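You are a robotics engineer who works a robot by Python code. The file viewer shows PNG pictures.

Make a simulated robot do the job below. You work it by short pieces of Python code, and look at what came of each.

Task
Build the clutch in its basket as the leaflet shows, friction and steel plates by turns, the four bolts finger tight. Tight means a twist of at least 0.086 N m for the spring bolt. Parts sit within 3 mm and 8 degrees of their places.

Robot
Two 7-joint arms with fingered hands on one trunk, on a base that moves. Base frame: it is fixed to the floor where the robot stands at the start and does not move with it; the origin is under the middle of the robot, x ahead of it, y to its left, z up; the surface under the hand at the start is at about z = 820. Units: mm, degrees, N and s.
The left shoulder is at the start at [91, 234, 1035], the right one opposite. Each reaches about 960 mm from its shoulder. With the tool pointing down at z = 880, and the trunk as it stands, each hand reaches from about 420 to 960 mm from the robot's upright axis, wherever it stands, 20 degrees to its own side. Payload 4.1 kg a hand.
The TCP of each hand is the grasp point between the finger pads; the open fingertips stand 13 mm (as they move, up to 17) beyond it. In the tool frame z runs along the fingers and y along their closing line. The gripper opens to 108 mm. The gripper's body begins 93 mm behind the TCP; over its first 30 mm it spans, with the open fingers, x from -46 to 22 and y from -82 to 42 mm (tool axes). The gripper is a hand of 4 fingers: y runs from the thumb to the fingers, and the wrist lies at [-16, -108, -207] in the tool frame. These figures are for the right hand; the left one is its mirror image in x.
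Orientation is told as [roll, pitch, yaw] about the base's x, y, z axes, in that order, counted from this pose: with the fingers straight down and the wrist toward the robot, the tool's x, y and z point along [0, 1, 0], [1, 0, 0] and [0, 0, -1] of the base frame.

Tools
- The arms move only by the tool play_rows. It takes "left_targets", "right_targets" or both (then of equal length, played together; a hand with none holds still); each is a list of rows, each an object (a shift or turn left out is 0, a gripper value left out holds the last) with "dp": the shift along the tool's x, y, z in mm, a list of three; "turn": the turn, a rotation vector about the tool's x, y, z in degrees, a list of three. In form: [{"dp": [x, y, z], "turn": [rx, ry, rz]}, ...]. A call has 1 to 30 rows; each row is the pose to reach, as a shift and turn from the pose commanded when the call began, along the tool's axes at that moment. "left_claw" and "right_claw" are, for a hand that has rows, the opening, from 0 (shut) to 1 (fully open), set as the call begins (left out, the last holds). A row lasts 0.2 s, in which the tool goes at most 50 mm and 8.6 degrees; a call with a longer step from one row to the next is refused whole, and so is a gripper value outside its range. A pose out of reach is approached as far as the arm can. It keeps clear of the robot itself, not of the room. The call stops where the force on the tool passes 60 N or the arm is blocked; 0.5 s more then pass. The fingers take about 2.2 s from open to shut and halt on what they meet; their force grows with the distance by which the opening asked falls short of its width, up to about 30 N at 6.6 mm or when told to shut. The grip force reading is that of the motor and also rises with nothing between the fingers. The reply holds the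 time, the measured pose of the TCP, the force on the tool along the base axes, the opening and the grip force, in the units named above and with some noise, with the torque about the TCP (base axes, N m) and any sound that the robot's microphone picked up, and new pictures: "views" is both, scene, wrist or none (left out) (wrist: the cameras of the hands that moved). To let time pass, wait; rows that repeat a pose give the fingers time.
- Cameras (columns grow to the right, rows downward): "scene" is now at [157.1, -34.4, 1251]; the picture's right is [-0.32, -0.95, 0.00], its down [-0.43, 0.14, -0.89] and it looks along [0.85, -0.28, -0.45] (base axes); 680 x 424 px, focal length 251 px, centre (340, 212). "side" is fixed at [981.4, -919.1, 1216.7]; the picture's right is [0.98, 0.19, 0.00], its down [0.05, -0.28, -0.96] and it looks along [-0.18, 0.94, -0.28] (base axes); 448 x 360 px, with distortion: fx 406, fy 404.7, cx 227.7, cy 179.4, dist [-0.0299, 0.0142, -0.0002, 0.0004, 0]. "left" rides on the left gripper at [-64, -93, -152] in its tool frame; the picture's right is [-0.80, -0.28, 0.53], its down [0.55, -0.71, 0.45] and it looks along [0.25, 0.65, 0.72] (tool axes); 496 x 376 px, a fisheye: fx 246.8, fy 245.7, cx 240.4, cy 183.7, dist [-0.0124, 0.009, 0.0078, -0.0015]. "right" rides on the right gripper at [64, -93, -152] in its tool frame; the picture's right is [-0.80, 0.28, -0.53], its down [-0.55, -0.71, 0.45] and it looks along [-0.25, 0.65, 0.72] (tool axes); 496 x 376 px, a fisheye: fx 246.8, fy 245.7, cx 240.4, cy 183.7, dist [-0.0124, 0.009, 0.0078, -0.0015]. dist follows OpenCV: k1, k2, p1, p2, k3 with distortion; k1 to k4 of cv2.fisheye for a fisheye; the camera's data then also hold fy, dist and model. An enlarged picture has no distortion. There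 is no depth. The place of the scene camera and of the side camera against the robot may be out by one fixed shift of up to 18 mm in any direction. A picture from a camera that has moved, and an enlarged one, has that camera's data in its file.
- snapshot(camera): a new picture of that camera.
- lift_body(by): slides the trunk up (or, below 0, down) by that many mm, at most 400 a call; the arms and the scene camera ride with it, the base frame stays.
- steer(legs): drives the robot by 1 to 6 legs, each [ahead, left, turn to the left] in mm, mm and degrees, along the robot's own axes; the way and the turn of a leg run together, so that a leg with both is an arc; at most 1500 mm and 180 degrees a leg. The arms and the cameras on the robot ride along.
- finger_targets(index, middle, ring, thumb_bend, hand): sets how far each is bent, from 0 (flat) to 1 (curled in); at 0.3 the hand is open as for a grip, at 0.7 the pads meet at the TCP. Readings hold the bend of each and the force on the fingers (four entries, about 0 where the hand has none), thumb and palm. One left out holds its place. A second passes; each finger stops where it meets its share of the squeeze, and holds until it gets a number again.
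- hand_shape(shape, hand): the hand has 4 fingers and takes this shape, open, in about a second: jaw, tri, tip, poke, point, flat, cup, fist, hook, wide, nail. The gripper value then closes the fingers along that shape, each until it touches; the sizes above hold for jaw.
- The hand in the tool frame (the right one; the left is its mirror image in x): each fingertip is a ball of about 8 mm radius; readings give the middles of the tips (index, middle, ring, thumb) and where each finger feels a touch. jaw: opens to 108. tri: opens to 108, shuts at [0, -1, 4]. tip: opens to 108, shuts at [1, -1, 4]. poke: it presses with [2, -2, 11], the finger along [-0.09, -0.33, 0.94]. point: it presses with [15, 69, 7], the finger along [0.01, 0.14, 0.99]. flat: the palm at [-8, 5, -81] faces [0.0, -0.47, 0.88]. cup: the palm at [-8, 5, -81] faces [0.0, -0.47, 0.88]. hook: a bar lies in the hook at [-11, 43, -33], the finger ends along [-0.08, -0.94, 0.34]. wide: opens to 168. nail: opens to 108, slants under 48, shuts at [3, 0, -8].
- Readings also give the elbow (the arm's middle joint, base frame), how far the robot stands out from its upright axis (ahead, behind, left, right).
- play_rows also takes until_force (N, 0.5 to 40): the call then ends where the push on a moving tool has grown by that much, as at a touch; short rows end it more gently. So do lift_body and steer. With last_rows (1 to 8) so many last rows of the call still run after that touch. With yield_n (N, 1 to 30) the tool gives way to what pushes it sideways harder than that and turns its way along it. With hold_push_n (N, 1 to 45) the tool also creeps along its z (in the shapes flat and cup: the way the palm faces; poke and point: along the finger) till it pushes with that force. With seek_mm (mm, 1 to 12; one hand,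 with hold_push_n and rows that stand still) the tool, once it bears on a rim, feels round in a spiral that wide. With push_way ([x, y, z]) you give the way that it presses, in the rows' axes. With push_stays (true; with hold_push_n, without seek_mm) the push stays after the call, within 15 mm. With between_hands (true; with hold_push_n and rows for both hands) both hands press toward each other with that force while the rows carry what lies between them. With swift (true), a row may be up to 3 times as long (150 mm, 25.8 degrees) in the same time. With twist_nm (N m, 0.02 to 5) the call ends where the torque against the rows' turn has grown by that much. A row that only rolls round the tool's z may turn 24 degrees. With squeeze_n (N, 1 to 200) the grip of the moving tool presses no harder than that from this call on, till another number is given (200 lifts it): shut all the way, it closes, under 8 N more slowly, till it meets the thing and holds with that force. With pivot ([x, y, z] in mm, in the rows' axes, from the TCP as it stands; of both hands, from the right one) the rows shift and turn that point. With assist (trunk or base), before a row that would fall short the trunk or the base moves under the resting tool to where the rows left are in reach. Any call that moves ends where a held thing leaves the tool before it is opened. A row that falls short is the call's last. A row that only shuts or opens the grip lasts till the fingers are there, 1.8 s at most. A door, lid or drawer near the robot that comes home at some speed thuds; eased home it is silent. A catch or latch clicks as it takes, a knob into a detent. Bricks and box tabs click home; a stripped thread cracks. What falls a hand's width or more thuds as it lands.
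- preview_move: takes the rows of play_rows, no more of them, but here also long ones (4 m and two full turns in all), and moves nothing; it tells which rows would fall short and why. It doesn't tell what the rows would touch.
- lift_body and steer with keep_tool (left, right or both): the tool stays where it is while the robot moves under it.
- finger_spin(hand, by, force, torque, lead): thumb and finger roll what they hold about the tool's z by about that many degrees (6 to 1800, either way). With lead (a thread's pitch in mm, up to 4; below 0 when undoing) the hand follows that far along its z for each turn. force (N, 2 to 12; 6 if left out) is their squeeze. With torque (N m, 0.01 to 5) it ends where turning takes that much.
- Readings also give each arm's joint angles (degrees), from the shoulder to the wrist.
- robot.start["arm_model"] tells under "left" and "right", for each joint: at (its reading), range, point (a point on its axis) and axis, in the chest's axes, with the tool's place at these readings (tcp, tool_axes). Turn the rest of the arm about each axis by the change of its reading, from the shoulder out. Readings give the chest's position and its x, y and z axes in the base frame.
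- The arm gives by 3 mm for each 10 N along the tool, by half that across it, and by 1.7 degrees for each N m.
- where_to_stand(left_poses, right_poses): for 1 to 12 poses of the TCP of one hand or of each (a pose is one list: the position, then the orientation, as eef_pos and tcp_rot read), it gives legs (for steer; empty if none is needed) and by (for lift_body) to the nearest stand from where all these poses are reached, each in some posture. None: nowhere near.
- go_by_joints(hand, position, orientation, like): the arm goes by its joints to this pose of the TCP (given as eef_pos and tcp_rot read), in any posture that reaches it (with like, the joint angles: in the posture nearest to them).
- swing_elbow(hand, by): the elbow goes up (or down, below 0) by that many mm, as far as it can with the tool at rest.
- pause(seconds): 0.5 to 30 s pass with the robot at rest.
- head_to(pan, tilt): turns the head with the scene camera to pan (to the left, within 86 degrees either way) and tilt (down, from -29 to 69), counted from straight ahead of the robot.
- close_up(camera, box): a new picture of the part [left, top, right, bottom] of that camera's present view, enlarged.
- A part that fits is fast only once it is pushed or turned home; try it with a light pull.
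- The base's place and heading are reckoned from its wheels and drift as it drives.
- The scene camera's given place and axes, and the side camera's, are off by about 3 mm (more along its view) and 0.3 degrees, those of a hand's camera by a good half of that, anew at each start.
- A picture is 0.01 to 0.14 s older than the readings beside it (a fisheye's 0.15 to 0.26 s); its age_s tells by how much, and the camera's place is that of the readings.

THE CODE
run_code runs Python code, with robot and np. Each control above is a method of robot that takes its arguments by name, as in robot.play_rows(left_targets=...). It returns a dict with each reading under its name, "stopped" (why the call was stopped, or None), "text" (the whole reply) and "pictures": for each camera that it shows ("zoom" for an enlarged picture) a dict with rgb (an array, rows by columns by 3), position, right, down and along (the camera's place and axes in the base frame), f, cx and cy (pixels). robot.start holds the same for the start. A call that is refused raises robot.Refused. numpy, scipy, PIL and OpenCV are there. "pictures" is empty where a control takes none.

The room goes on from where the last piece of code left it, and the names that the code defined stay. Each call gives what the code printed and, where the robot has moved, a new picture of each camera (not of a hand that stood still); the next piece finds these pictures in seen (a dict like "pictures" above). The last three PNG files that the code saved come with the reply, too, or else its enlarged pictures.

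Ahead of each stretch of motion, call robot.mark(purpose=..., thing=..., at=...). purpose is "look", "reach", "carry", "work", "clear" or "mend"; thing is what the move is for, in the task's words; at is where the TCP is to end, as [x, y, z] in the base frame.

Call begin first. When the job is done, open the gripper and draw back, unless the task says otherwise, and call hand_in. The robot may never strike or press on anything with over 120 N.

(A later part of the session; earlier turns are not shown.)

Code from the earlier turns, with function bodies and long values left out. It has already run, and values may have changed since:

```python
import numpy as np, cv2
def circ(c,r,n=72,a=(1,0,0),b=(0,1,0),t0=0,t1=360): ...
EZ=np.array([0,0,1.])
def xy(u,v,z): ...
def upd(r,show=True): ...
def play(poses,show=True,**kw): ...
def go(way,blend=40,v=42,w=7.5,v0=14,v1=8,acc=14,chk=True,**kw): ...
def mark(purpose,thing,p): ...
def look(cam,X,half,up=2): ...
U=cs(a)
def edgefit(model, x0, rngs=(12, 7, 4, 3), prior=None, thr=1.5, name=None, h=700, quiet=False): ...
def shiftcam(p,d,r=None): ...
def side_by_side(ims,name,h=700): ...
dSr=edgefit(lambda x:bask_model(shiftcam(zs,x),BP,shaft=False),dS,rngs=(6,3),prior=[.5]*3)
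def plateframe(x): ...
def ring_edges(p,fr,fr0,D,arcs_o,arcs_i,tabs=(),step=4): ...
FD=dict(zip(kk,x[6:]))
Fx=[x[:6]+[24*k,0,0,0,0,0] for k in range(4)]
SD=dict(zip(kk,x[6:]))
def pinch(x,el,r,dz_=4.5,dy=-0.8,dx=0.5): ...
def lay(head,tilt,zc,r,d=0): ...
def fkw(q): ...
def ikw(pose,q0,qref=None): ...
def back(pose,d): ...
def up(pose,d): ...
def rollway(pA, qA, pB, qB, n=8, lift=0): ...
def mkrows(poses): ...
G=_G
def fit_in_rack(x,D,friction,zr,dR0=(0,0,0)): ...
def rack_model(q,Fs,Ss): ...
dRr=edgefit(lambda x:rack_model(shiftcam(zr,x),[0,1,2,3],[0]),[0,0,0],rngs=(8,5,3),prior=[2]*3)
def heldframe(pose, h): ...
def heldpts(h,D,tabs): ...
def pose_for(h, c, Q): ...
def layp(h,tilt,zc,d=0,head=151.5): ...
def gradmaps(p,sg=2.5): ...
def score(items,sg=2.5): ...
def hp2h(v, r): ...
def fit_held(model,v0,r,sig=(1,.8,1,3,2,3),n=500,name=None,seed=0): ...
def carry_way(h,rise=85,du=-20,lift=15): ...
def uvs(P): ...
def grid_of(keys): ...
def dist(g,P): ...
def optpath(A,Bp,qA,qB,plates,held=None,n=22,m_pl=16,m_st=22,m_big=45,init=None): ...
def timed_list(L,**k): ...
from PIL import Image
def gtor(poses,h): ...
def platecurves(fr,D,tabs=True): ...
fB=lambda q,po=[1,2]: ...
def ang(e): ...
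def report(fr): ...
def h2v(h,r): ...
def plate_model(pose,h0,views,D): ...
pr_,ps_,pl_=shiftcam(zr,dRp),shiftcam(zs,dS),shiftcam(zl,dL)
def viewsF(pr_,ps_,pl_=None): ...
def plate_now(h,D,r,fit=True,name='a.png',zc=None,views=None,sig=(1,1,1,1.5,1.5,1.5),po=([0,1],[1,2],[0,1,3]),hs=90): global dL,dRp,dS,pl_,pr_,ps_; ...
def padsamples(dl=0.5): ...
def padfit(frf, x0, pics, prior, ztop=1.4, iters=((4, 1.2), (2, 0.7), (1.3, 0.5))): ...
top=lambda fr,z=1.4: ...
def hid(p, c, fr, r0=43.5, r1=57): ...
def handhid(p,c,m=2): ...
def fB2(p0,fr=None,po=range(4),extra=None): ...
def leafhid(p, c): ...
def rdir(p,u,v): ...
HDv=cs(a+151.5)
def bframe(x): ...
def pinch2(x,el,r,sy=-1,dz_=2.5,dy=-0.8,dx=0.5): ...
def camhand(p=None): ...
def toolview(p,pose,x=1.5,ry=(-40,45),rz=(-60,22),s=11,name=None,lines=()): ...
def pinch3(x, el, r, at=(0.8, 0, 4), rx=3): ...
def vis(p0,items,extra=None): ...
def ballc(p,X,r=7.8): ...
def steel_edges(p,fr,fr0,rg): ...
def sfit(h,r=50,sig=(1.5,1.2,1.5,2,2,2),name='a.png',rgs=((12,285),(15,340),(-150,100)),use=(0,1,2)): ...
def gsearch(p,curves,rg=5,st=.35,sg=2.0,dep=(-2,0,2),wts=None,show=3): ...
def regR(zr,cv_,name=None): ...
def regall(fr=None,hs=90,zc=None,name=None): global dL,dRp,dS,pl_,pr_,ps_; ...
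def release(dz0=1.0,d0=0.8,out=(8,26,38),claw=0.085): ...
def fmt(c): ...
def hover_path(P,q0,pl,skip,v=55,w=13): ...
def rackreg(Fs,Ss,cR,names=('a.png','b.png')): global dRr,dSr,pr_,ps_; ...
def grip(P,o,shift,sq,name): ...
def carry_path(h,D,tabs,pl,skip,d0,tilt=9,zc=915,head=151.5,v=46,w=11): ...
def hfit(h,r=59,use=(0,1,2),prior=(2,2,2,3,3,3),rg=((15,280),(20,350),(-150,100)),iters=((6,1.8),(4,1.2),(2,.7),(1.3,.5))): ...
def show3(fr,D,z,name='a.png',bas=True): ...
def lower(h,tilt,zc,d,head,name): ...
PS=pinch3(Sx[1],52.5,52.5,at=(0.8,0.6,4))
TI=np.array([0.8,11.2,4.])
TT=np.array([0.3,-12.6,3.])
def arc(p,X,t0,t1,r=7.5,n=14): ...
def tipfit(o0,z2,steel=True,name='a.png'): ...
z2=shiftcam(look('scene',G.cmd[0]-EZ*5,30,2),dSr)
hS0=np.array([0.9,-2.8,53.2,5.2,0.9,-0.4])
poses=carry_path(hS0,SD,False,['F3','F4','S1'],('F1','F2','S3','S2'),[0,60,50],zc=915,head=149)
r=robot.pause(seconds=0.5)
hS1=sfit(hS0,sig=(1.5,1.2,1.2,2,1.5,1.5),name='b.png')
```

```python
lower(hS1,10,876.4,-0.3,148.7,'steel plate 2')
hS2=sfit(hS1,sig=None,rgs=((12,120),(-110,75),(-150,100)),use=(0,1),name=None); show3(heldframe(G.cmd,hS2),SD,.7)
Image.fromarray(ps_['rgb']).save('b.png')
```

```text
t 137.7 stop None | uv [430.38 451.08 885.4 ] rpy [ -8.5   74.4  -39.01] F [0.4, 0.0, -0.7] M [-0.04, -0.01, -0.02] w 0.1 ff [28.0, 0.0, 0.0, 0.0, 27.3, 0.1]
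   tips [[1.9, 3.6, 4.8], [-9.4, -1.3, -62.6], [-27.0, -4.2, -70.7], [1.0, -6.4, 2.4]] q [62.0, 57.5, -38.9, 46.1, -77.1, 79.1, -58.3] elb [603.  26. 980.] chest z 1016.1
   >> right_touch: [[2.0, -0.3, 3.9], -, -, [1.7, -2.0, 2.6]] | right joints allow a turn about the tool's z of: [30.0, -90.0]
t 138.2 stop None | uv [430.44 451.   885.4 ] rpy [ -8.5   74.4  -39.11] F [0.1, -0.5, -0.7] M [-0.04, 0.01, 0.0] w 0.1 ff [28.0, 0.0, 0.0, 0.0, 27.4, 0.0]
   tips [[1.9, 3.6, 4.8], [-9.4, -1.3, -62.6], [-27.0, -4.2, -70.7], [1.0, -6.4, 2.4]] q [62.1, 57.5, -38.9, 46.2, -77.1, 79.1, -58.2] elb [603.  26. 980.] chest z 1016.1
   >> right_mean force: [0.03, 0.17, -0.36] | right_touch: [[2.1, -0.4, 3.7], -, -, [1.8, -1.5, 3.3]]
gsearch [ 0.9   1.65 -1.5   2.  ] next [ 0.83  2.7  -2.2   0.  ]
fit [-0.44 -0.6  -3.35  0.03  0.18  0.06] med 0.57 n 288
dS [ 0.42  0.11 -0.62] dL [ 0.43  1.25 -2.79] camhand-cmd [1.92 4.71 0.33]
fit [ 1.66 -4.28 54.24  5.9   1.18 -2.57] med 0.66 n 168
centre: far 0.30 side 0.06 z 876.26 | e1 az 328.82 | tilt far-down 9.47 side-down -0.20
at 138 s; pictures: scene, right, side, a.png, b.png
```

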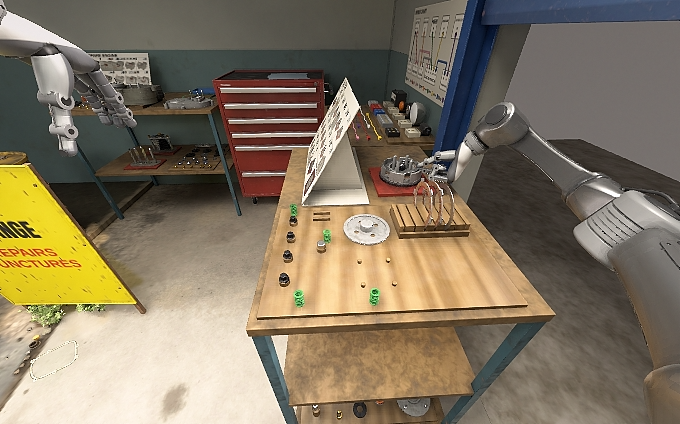

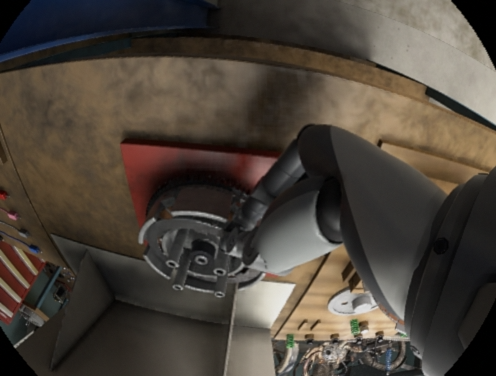

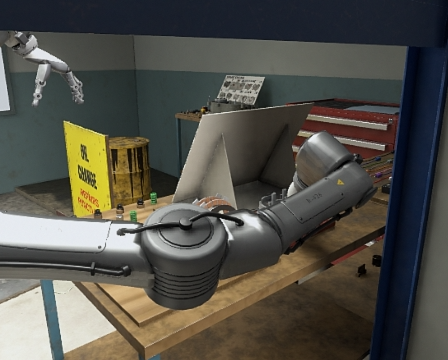

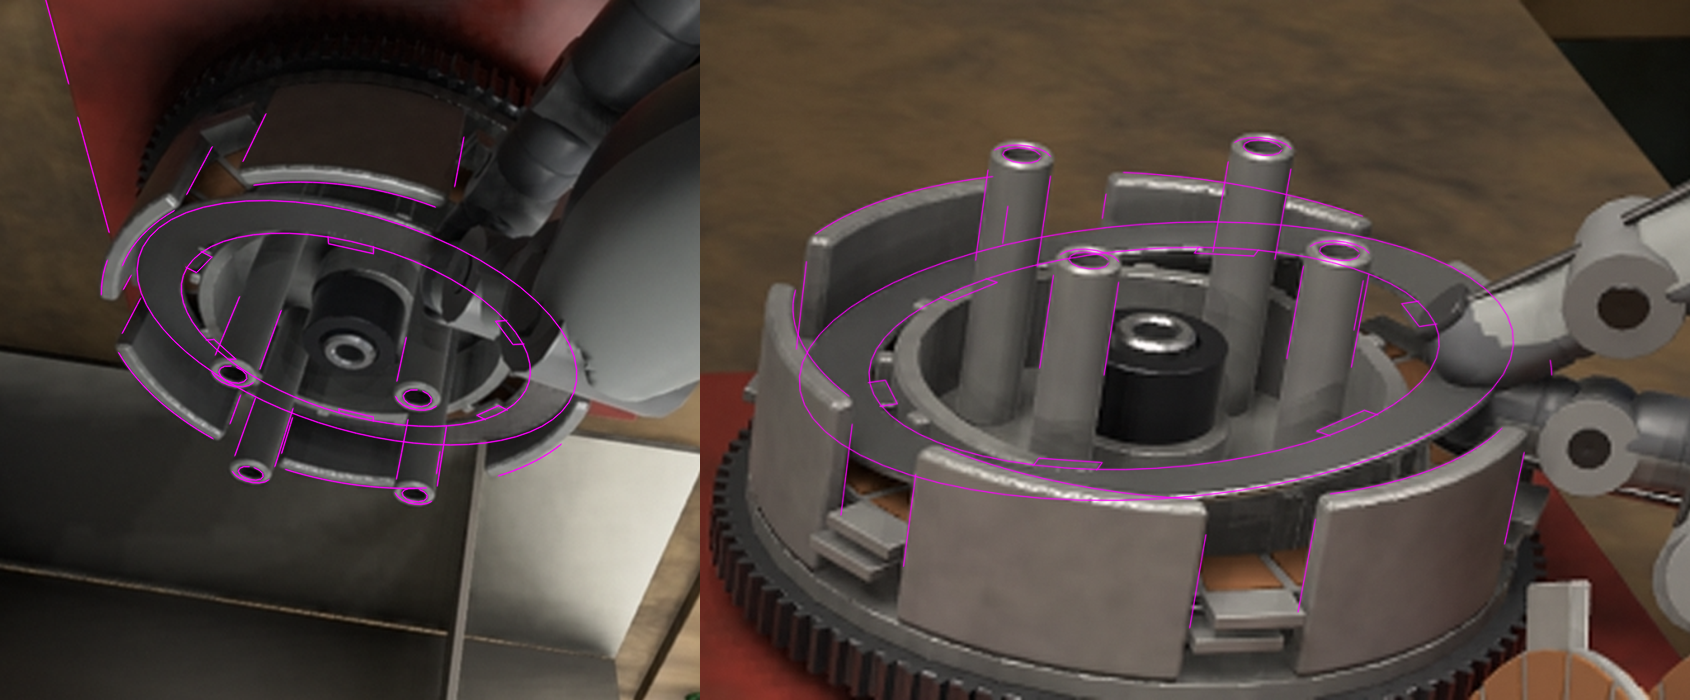

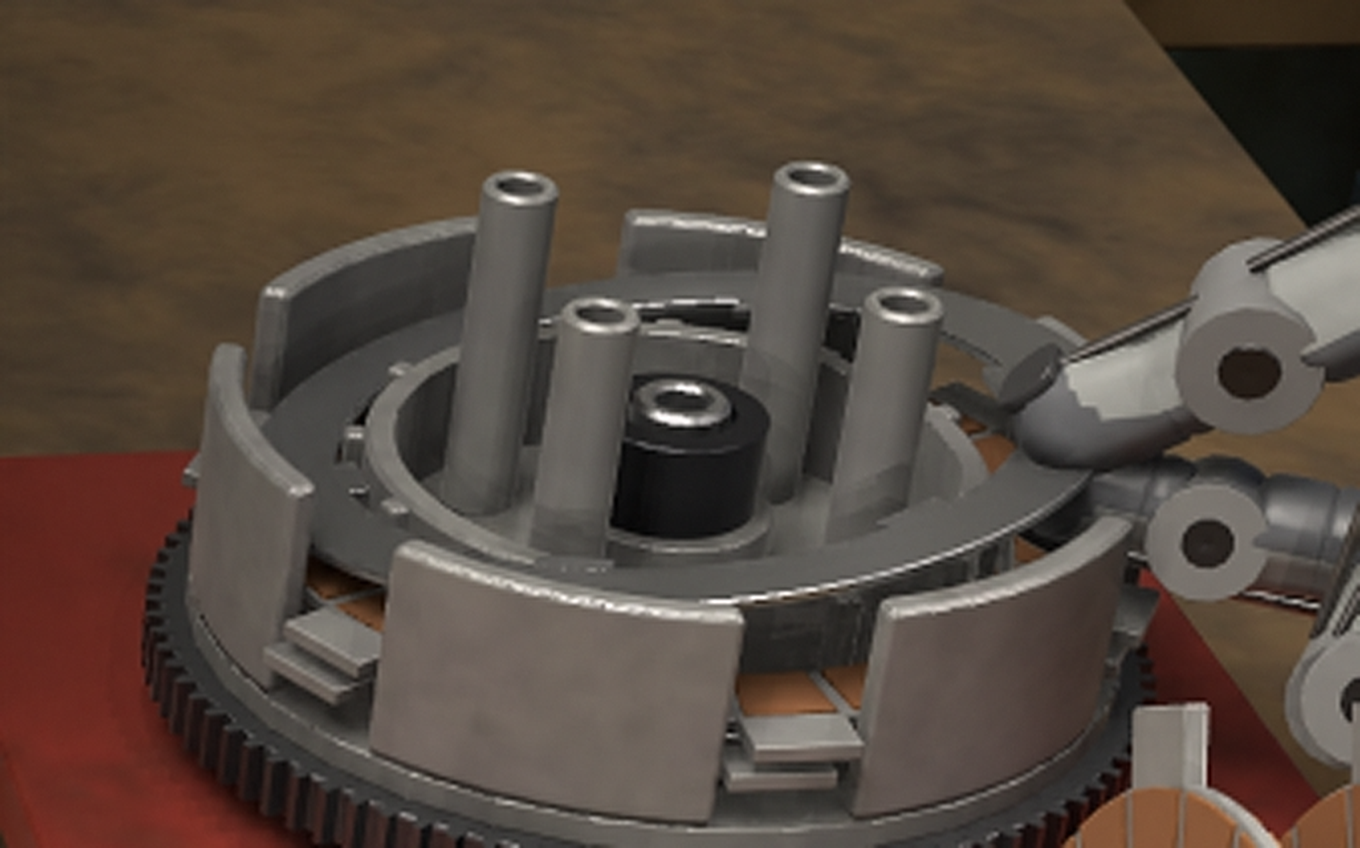

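```python
mark('clear','steel plate 2',G.cmd[0]-HDv*38)
release(dz0=0.8,d0=0.3)
regall(None,zc=870)
show3(bframe([0,0,865.55,329,0,0]),SD,.75,bas=False); Image.fromarray(ps_['rgb']).save('b.png')
PF=pinch3(Fx[2],60,59.5,at=(0.8,-2.3,4.5),rx=0); oF0=np.array([1.8,-1.1,-.5])
poses=hover_path((PF[0]-PF[1]@oF0,PF[1]),[55,84,-38,104,-70,56,118],['F3','F4','S1'],('F1','F2','S3','S2'))
```

```text
t 140.5 stop None | uv [462.08 432.26 890.1 ] rpy [ -8.9   74.4  -39.31] F [1.2, 0.3, 0.7] M [0.01, 0.02, -0.04] w 9.7 ff [0.0, 0.0, 0.1, 0.1, 0.0, 0.0]
   tips [[1.4, 12.4, 3.9], [-9.5, -4.0, -51.0], [-26.6, -6.5, -59.7], [0.2, -14.6, 3.1]] q [59.4, 61.3, -37.5, 48.4, -75.2, 80.5, -59.7] elb [628.   9. 982.] chest z 1016.0
   >> right joints allow a turn about the tool's z of: [30.0, -110.0]
t 141.0 stop None | uv [462.14 432.18 890.1 ] rpy [ -9.2   74.4  -39.41] F [-0.1, 0.2, -0.1] M [0.01, 0.03, 0.05] w 8.2 ff [0.0, 0.0, 0.0, 0.0, 0.0, 0.1]
   tips [[1.2, 12.2, 4.7], [-9.5, -4.0, -51.0], [-26.6, -6.5, -59.7], [-0.1, -13.9, 3.7]] q [59.4, 61.3, -37.5, 48.4, -75.2, 80.6, -59.7] elb [628.   9. 982.] chest z 1016.1
   >> right_mean force: [-0.06, 0.15, -0.03]
gsearch [ 0.88  0.6  -2.2   2.  ] next [ 0.84  1.3  -3.25  0.  ]
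fit [ 0.41 -0.13 -2.83 -0.13  0.11 -0.01] med 0.49 n 317
dS [ 0.29 -0.12 -0.43] dL [ 0.57  1.34 -2.76] camhand-cmd [ 1.75  4.11 -0.88]
cost 3297 viol 0.9
14 {'ha/basket': (28.2, 0), 'ha/F3': (12.6, 13), 'ha/F4': (18.2, 13), 'ha/S1': (28.8, 5)} end q [ 56.  85. -39. 106. -68.  58. 118.] max err 0.0 elb z 1069.0
[[464.0, 430.0, 912.0], [456.0, 416.0, 927.0], [444.0, 396.0, 943.0], [432.0, 375.0, 958.0], [422.0, 355.0, 971.0], [412.0, 335.0, 981.0], [403.0, 315.0, 988.0], [395.0, 295.0, 991.0], [389.0, 274.0, 992.0], [383.0, 254.0, 991.0], [377.0, 233.0, 987.0], [373.0, 215.0, 983.0], [370.0, 204.0, 978.0], [370.0, 211.0, 964.0]]
at 141 s; pictures: scene, right, side, a.png, b.png
```

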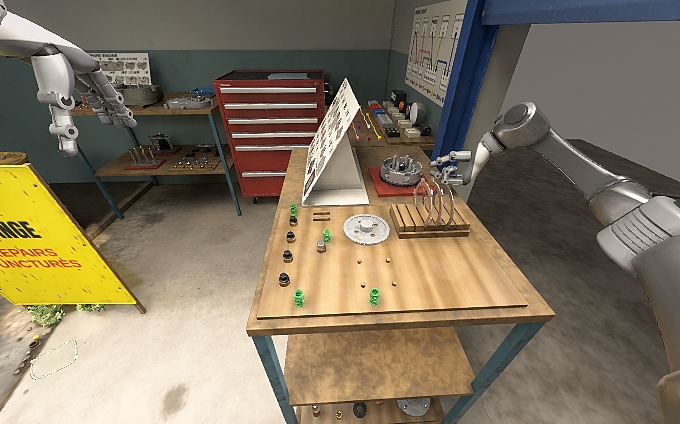

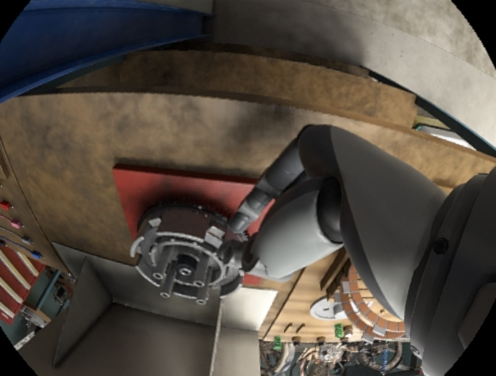

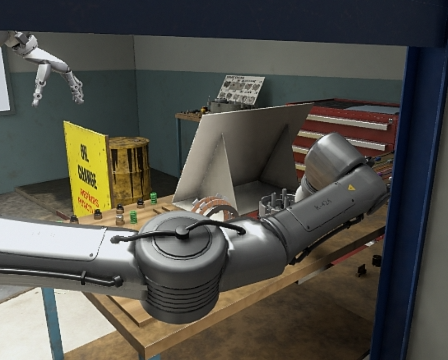

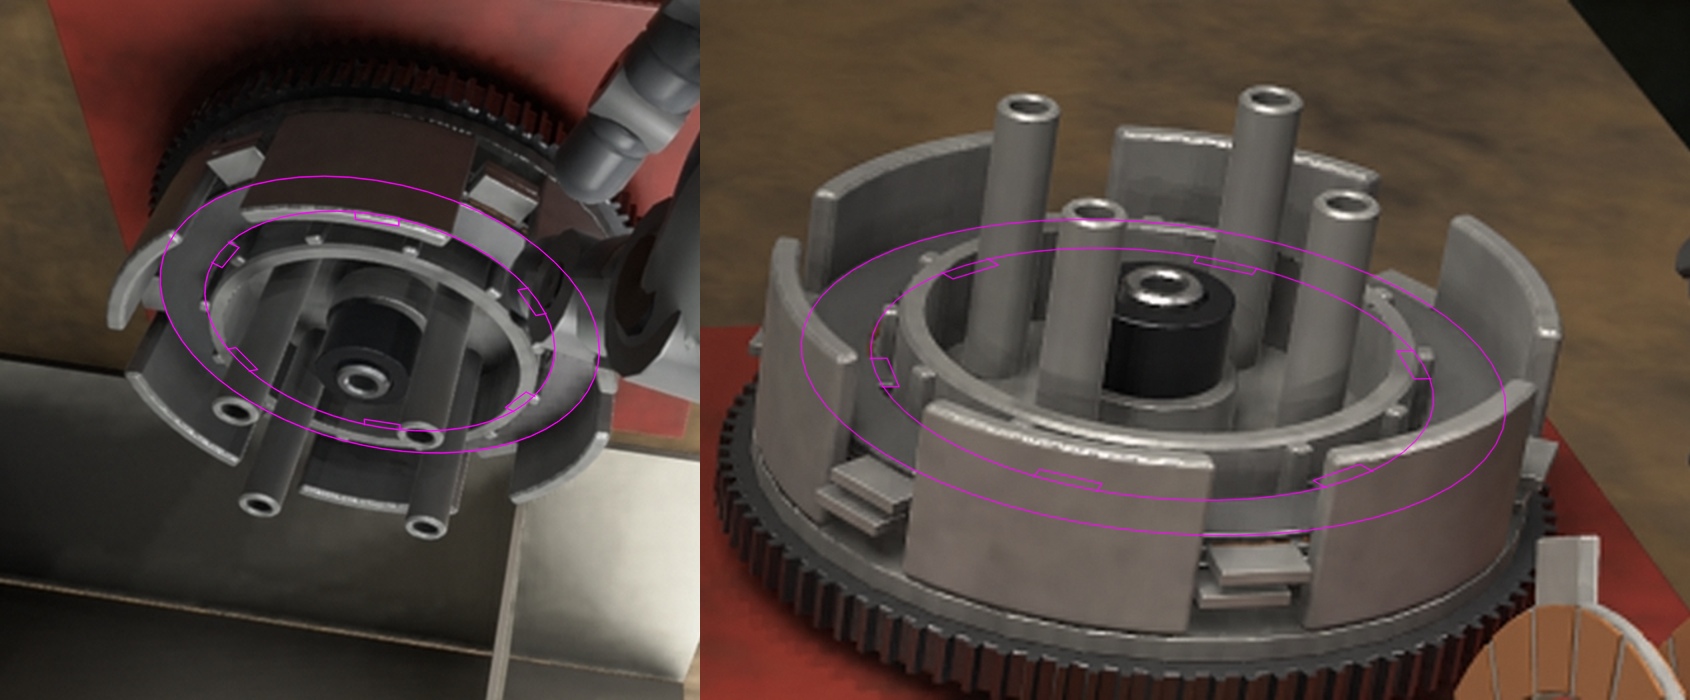

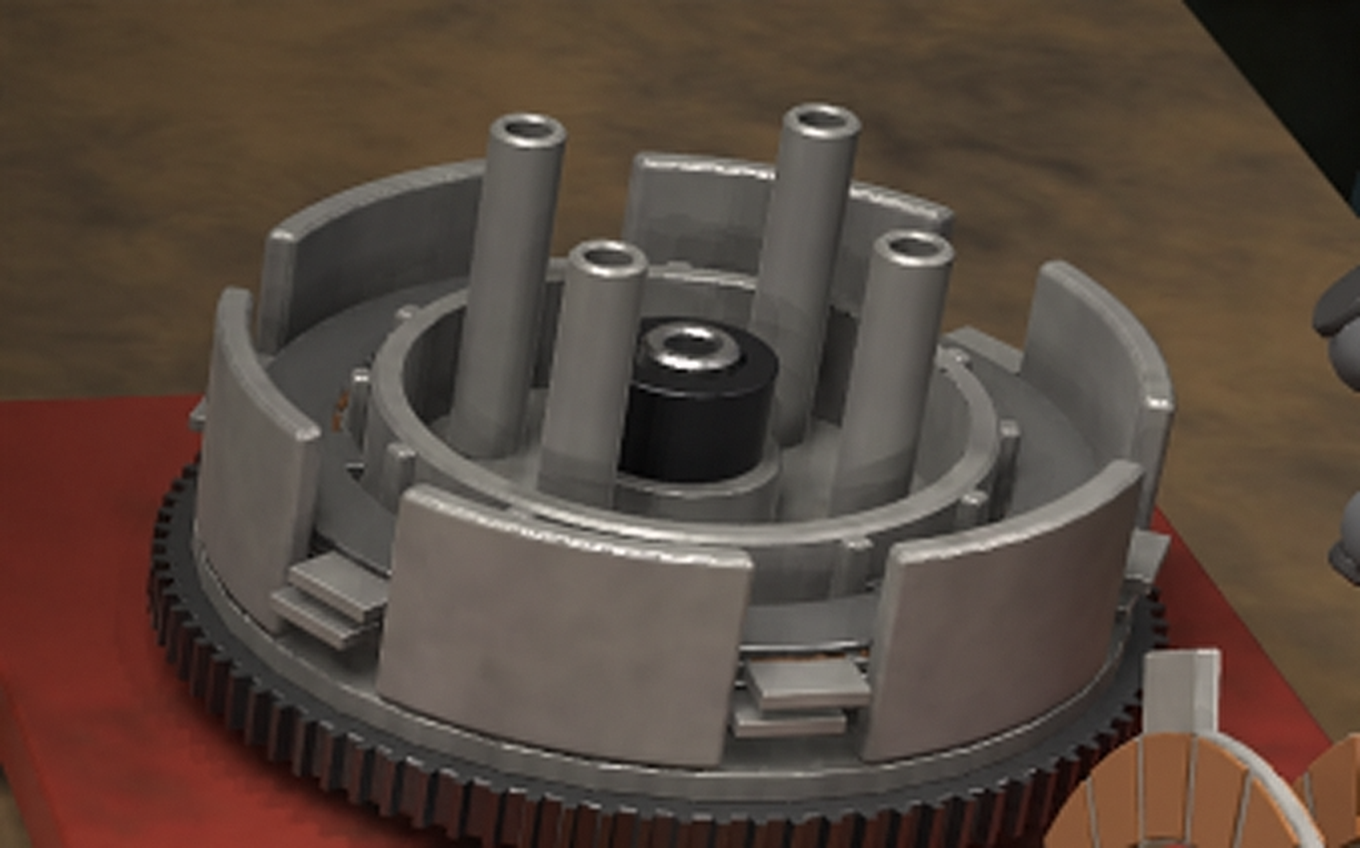

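```python
mark('reach','friction plate 3',PF[0])
r=play(poses,swift=True)
r=robot.pause(seconds=0.5); upd(r)
oF=rackreg([2,3],[0],xy(390,235,905),names=('a.png','t.png'))
z2=shiftcam(look('scene',G.cmd[0]-EZ*5,30,2),dSr); o2=tipfit((oF+oF0)/2,z2,steel=False,name='b.png')
```

```text
t 144.3 stop None | uv [369.6  210.49 965.1 ] rpy [-30.1    0.   179.69] F [-0.8, 0.8, -0.3] M [-0.03, -0.03, 0.02] w 8.1 ff [0.0, 0.1, 0.0, 0.1, 0.0, 0.0]
   tips [[1.2, 12.2, 4.7], [-9.5, -4.0, -51.0], [-26.6, -6.5, -59.7], [0.5, -14.1, 3.6]] q [56.4, 86.4, -38.9, 107.4, -68.1, 57.0, 118.6] elb [ 711. -102. 1067.] chest z 1015.2
   >> right joints allow a turn about the tool's z of: [30.0, -310.0]
t 144.8 stop None | uv [369.62 210.63 965.1 ] rpy [-30.1    0.   179.69] F [0.2, -0.5, -0.3] M [0.02, -0.03, 0.04] w 8.1 ff [0.1, 0.0, 0.1, 0.0, 0.0, 0.0]
   tips [[1.2, 12.2, 4.7], [-9.5, -4.0, -51.0], [-26.6, -6.5, -59.7], [0.5, -14.1, 3.6]] q [56.4, 86.4, -38.9, 107.4, -68.1, 57.0, 118.6] elb [ 711. -102. 1067.] chest z 1015.2
   >> right_mean force: [0.23, 0.15, -0.21]
gsearch [ 0.81  0.25 -0.8  -2.  ] next [ 0.8  -0.8  -1.15 -2.  ]
fit [-0.57 -2.71  1.19  0.06  0.14 -0.01] med 0.54 n 187
camhand - cmd [ 5.28 -0.94 -2.62] offset [ 3.28 -1.74 -3.62] dSr [ 0.02 -0.18 -0.31]
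fit [ 1.23 -0.63 -0.71] med 0.95 n 40
at 145 s; pictures: scene, right, side, a.png, t.png, b.png
```

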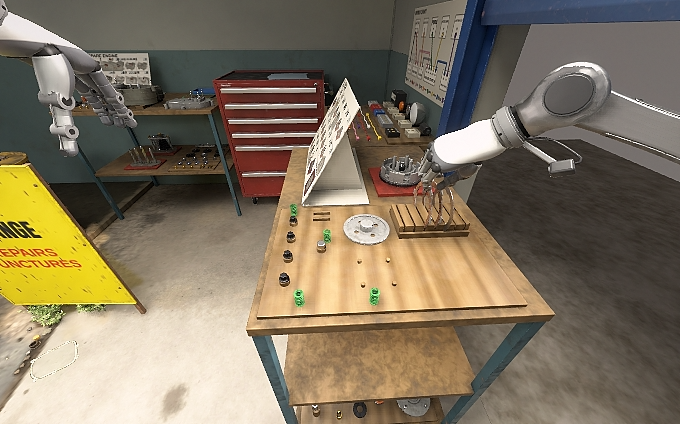

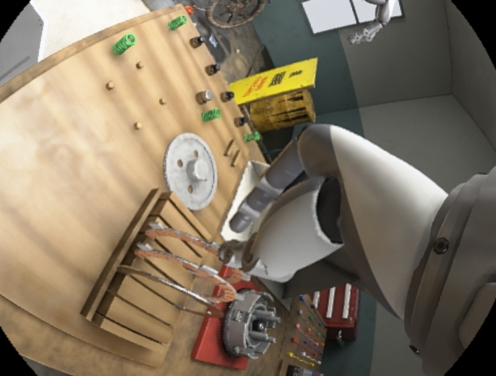

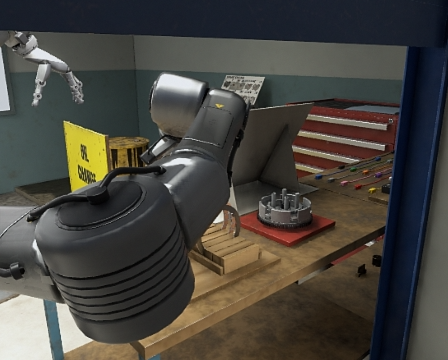

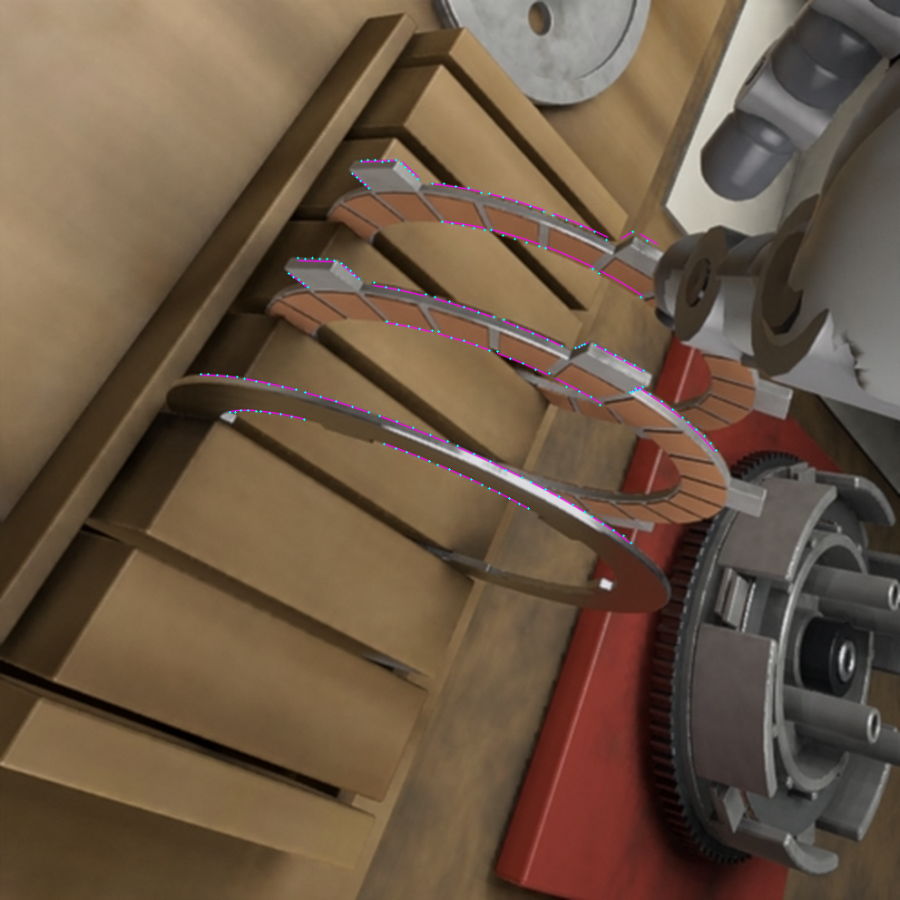

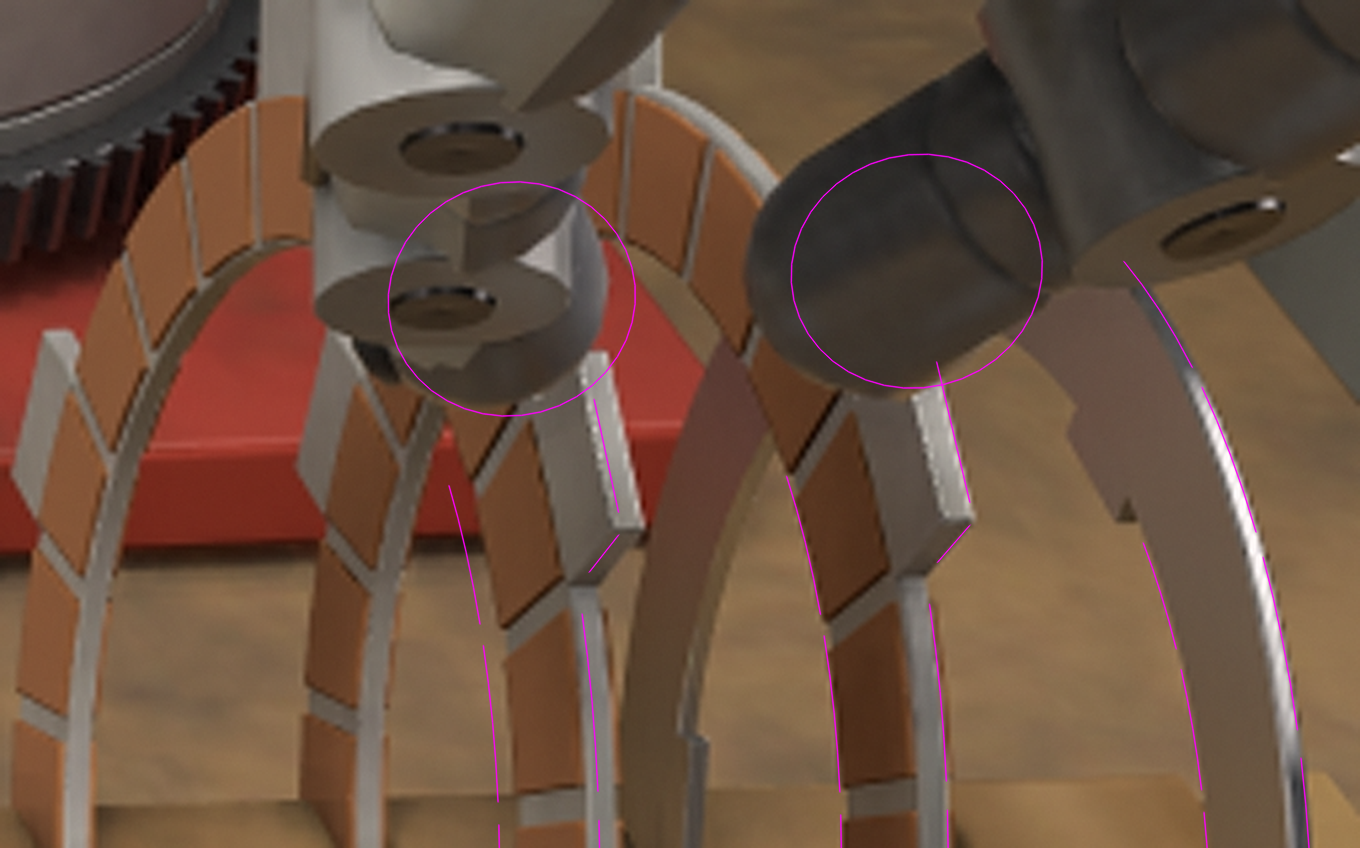

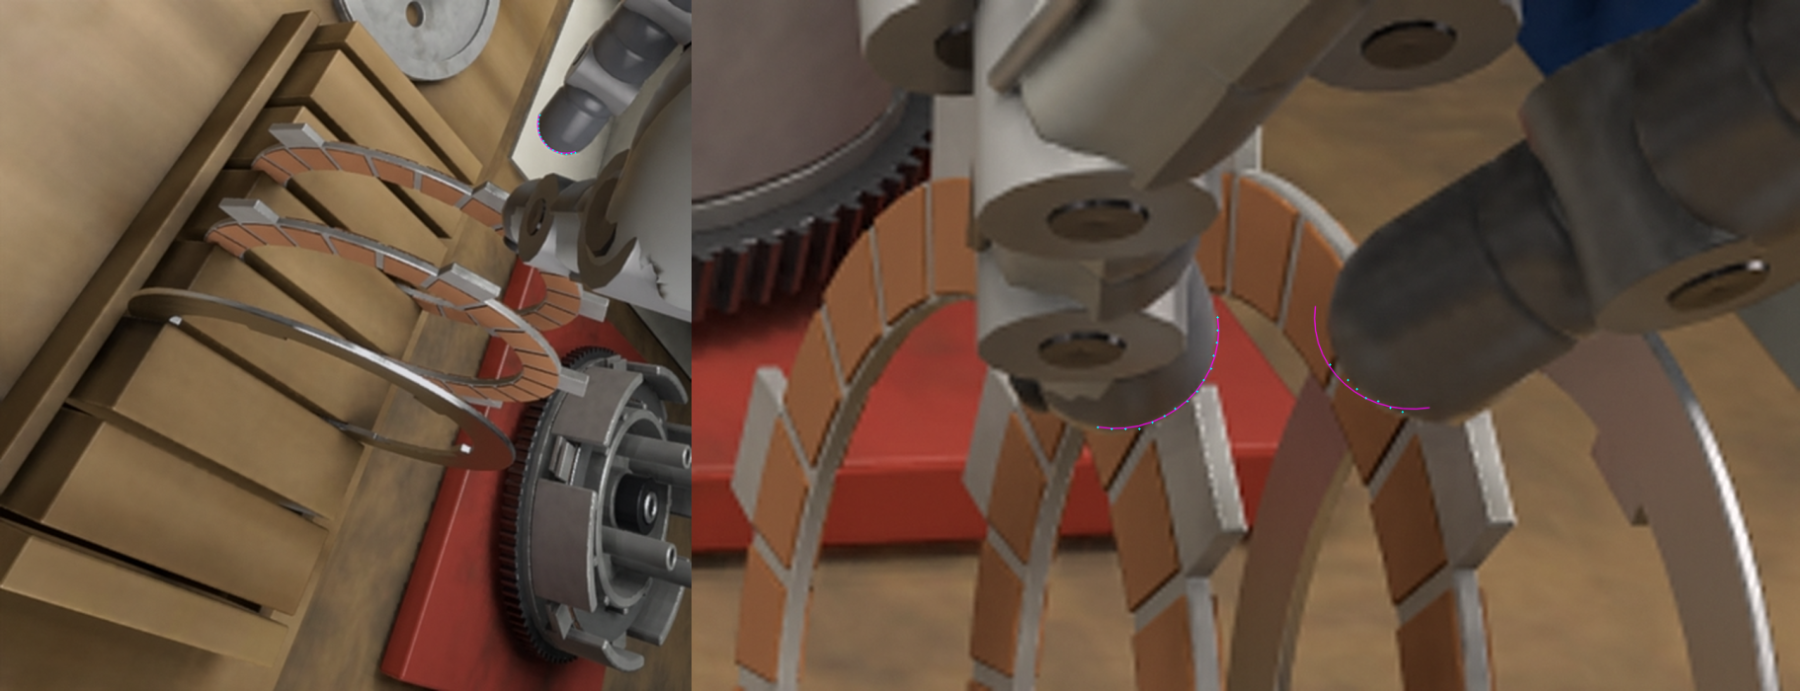

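```python
def refit_plate(k,others,zr,zs):
    global dRr,pr_,ps_
    x0=Fx[k].copy(); fr0=plateframe(x0); cv_r=vis(zr,rack_model(zr,*others)); cv_s=vis(zs,rack_model(zs,*others))
    def edges(p,x): return ring_edges(p,plateframe(x),fr0,FD,[(8,52)],[(5,45)],[0,1])
    mk=[not handhid(zr,c).any() for _,c in edges(zr,x0)]; ms=[not handhid(zs,c).any() for _,c in edges(zs,x0)]
    def model(y):
        x=x0+np.array([y[0],0,0,y[1],y[2],0]); a_=shiftcam(zr,y[3:6],y[6:9]); b_=shiftcam(zs,y[9:12])
        return [(a_,c) for (_,c),m in zip(edges(zr,x),mk) if m]+[(a_,c) for c in cv_r]+[(b_,c) for (_,c),m in zip(edges(zs,x),ms) if m]+[(b_,c) for c in cv_s]
    y=edgefit(model,np.r_[.8,.8,0,dRr,dSr],rngs=(8,5,3),prior=[1,1,.5,2,2,2,.3,.3,.3,.5,.5,.5],name='a.png')
    Fx[k]=x0+np.array([y[0],0,0,y[1],y[2],0]); dRr=y[3:9]; pr_=shiftcam(zr,y[3:6],y[6:9]); ps_=shiftcam(zs,y[9:12]); return y
zr=look('right',xy(390,235,905),75,2); zs=look('scene',xy(390,235,905),75,2)
dRr=np.array([-.5,-1.5,-.3,.03,.1,-.05]); y=refit_plate(2,([3],[0]),zr,zs); print(Fx[2])
ch=camhand(pr_); print(G.cmd[1].T@(ch[0]-G.cmd[0])-np.array([2,.8,1]))
z2=shiftcam(look('scene',G.cmd[0]-EZ*5,30,2),y[9:12]); TT=np.array([0.8,-13.3,3.3]); o2=tipfit([1.5,-.8,-.7],z2,steel=False,name='b.png')
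```

```text
fit [ 0.67  0.86 -0.   -0.12 -1.01 -0.7   0.07  0.12 -0.03 -0.04 -0.21 -0.28] med 0.44 n 353
[373.6  252.26 887.28   1.03  -0.01   0.11]
[ 2.82 -1.07 -1.17]
fit [ 0.85 -0.99  0.21] med 0.64 n 45
at 145 s; pictures: a.png, b.png
```

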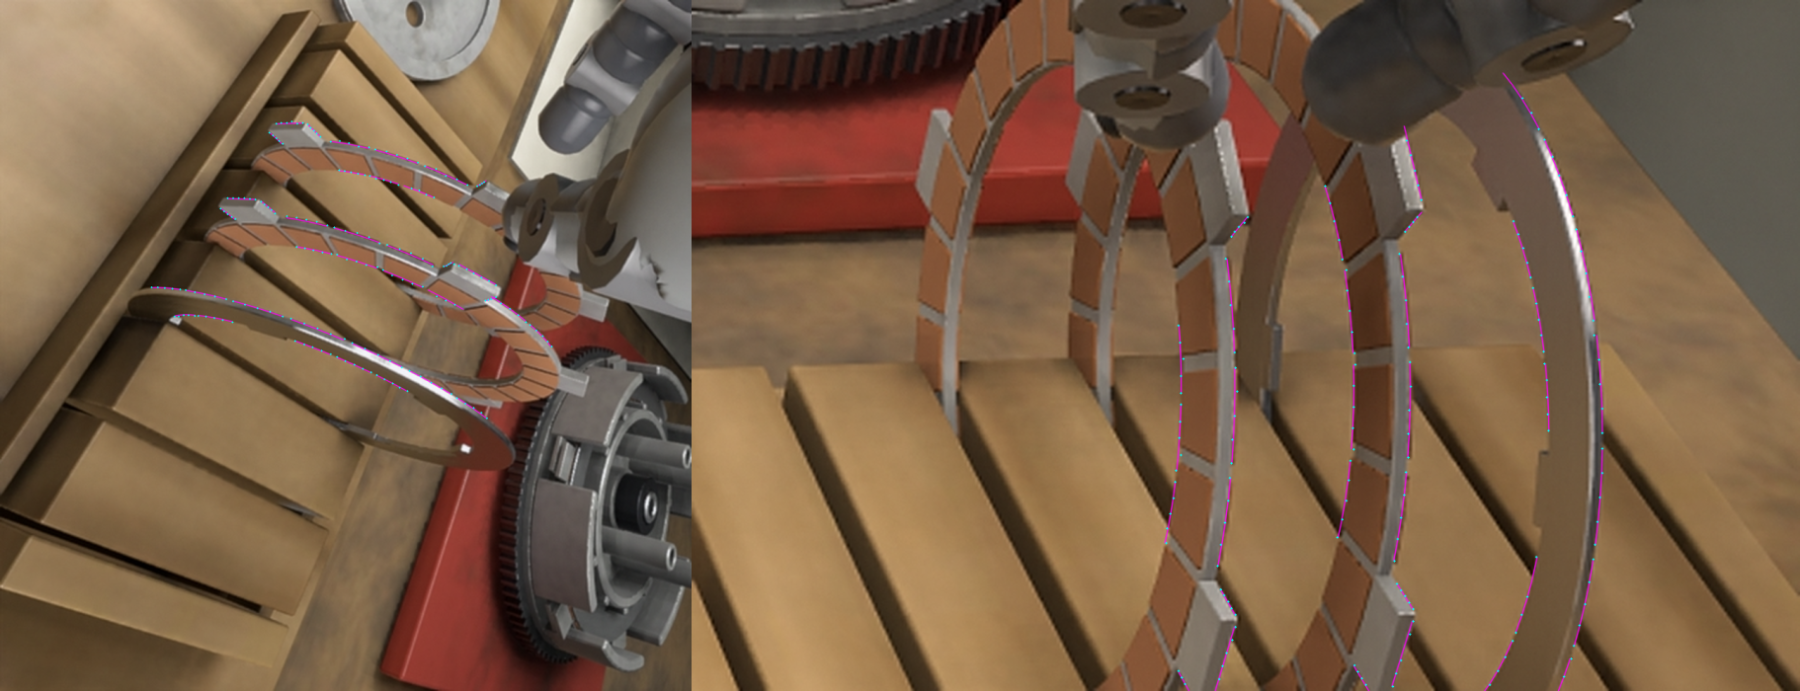

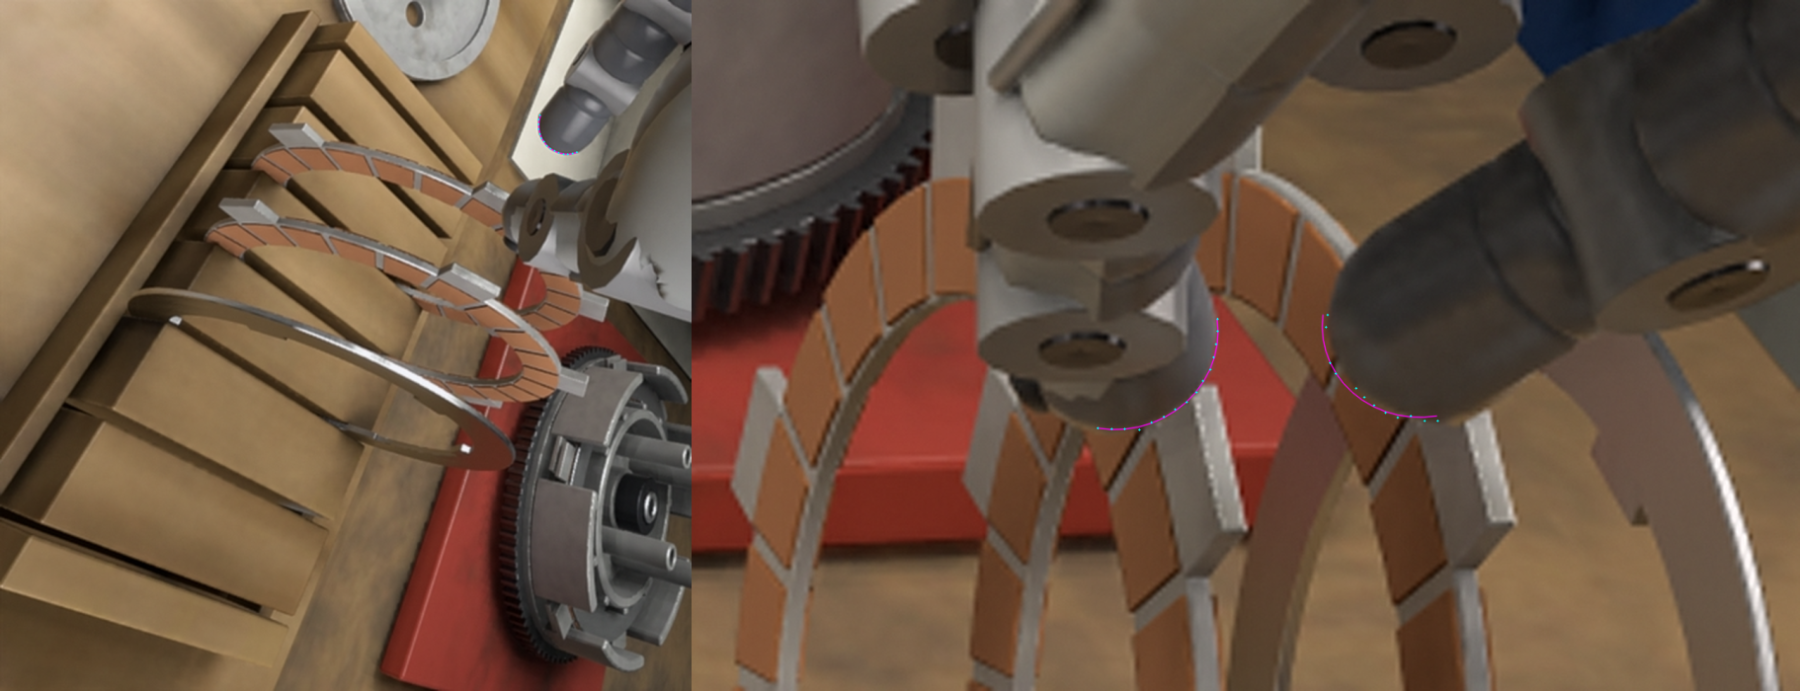

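```python
def grip(P,o,shift,sq,name):
    Pc=(P[0]-P[1]@o,P[1]); Pm=back(Pc,15); Pm=(Pm[0]-U*((Pm[0]-Pc[0])@U)*.6,Pm[1])
    mark('reach',name,Pc[0])
    r=go([Pm,Pc],blend=4,v=6,v0=4,v1=3,acc=3,until_force=5)
    if r['stopped'] is None and max(r['right_finger forces'])<2.5:
        Pg=(Pc[0]+Pc[1][:,1]*shift,Pc[1]); r=play([Pg]*3,right_claw=0,squeeze_n=sq)
    zs2=shiftcam(look('scene',Pc[0],45,1.5),dSr); zr2=look('right',Pc[0]+P[1][:,2]*35,70,1.7); side_by_side([zs2['rgb'],zr2['rgb']],'a.png',650)
PF=pinch3(Fx[2],60,59.5,at=(1.8,-2.6,4.5),rx=0)
grip(PF,np.array([.9,-1,0]),-0.8,22,'friction plate 3')
hF0=np.array([2.6,-2.8,60.8,4.2,0.8,-2.0])
poses=carry_path(hF0,FD,True,['F4','S1'],('F1','F2','F3','S3','S2'),[-10,62,78],zc=916)
```

```text
t 146.1 stop None | uv [370.02 223.07 944.2 ] rpy [-30.1    0.   179.69] F [-0.3, 0.8, 0.5] M [0.0, 0.01, -0.01] w 8.1 ff [0.0, 0.0, 0.0, 0.1, 0.0, 0.0]
   tips [[1.2, 12.2, 4.7], [-9.5, -4.0, -51.0], [-26.6, -6.5, -59.7], [0.5, -14.1, 3.6]] q [54.8, 84.9, -39.8, 106.1, -69.3, 55.6, 116.8] elb [ 712.  -98. 1055.] chest z 1015.2
   >> right joints allow a turn about the tool's z of: [30.0, -310.0]
t 147.4 stop None | uv [370.16 223.05 944.3 ] rpy [-30.1   -0.1  179.69] F [0.4, 0.0, -0.4] M [0.0, 0.0, -0.01] w 0.0 ff [20.8, 0.0, 0.0, 0.1, 20.6, 0.1]
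   tips [[2.0, 5.9, 4.2], [-8.7, -4.5, -56.9], [-26.9, -6.5, -66.3], [1.0, -5.4, 3.7]] q [54.8, 84.9, -39.8, 106.0, -69.3, 55.6, 116.8] elb [ 712.  -98. 1055.] chest z 1015.2
   >> right_mean force: [0.18, 0.0, 0.14] | right_touch: [[1.9, 1.3, 3.8], -, -, [1.3, -0.9, 3.1]] | right joints allow a turn about the tool's z of: [30.0, -310.0]
cost 3170 viol 0.4
19 {'ha/basket': (21.6, 15), 'he/basket': (11.3, 15), 'he/F4': (18.5, 1)} max err 0.0 elb z 1067.0
[[371.0, 223.0, 953.0], [371.0, 223.0, 972.0], [369.0, 234.0, 995.0], [364.0, 268.0, 1013.0], [365.0, 296.0, 1023.0], [370.0, 313.0, 1024.0], [376.0, 330.0, 1024.0], [382.0, 346.0, 1023.0], [388.0, 361.0, 1021.0], [394.0, 375.0, 1017.0], [400.0, 388.0, 1011.0], [406.0, 399.0, 1004.0], [412.0, 410.0, 994.0], [417.0, 420.0, 983.0], [423.0, 429.0, 970.0], [429.0, 438.0, 958.0], [433.0, 444.0, 948.0], [436.0, 448.0, 940.0], [436.0, 449.0, 927.0]]
[28. 28. 28. 28. 32. 36. 40. 41. 41. 39. 36. 32. 27. 22. 15. 10.  5.  2.  2.]
at 147 s; pictures: scene, right, side, a.png
```

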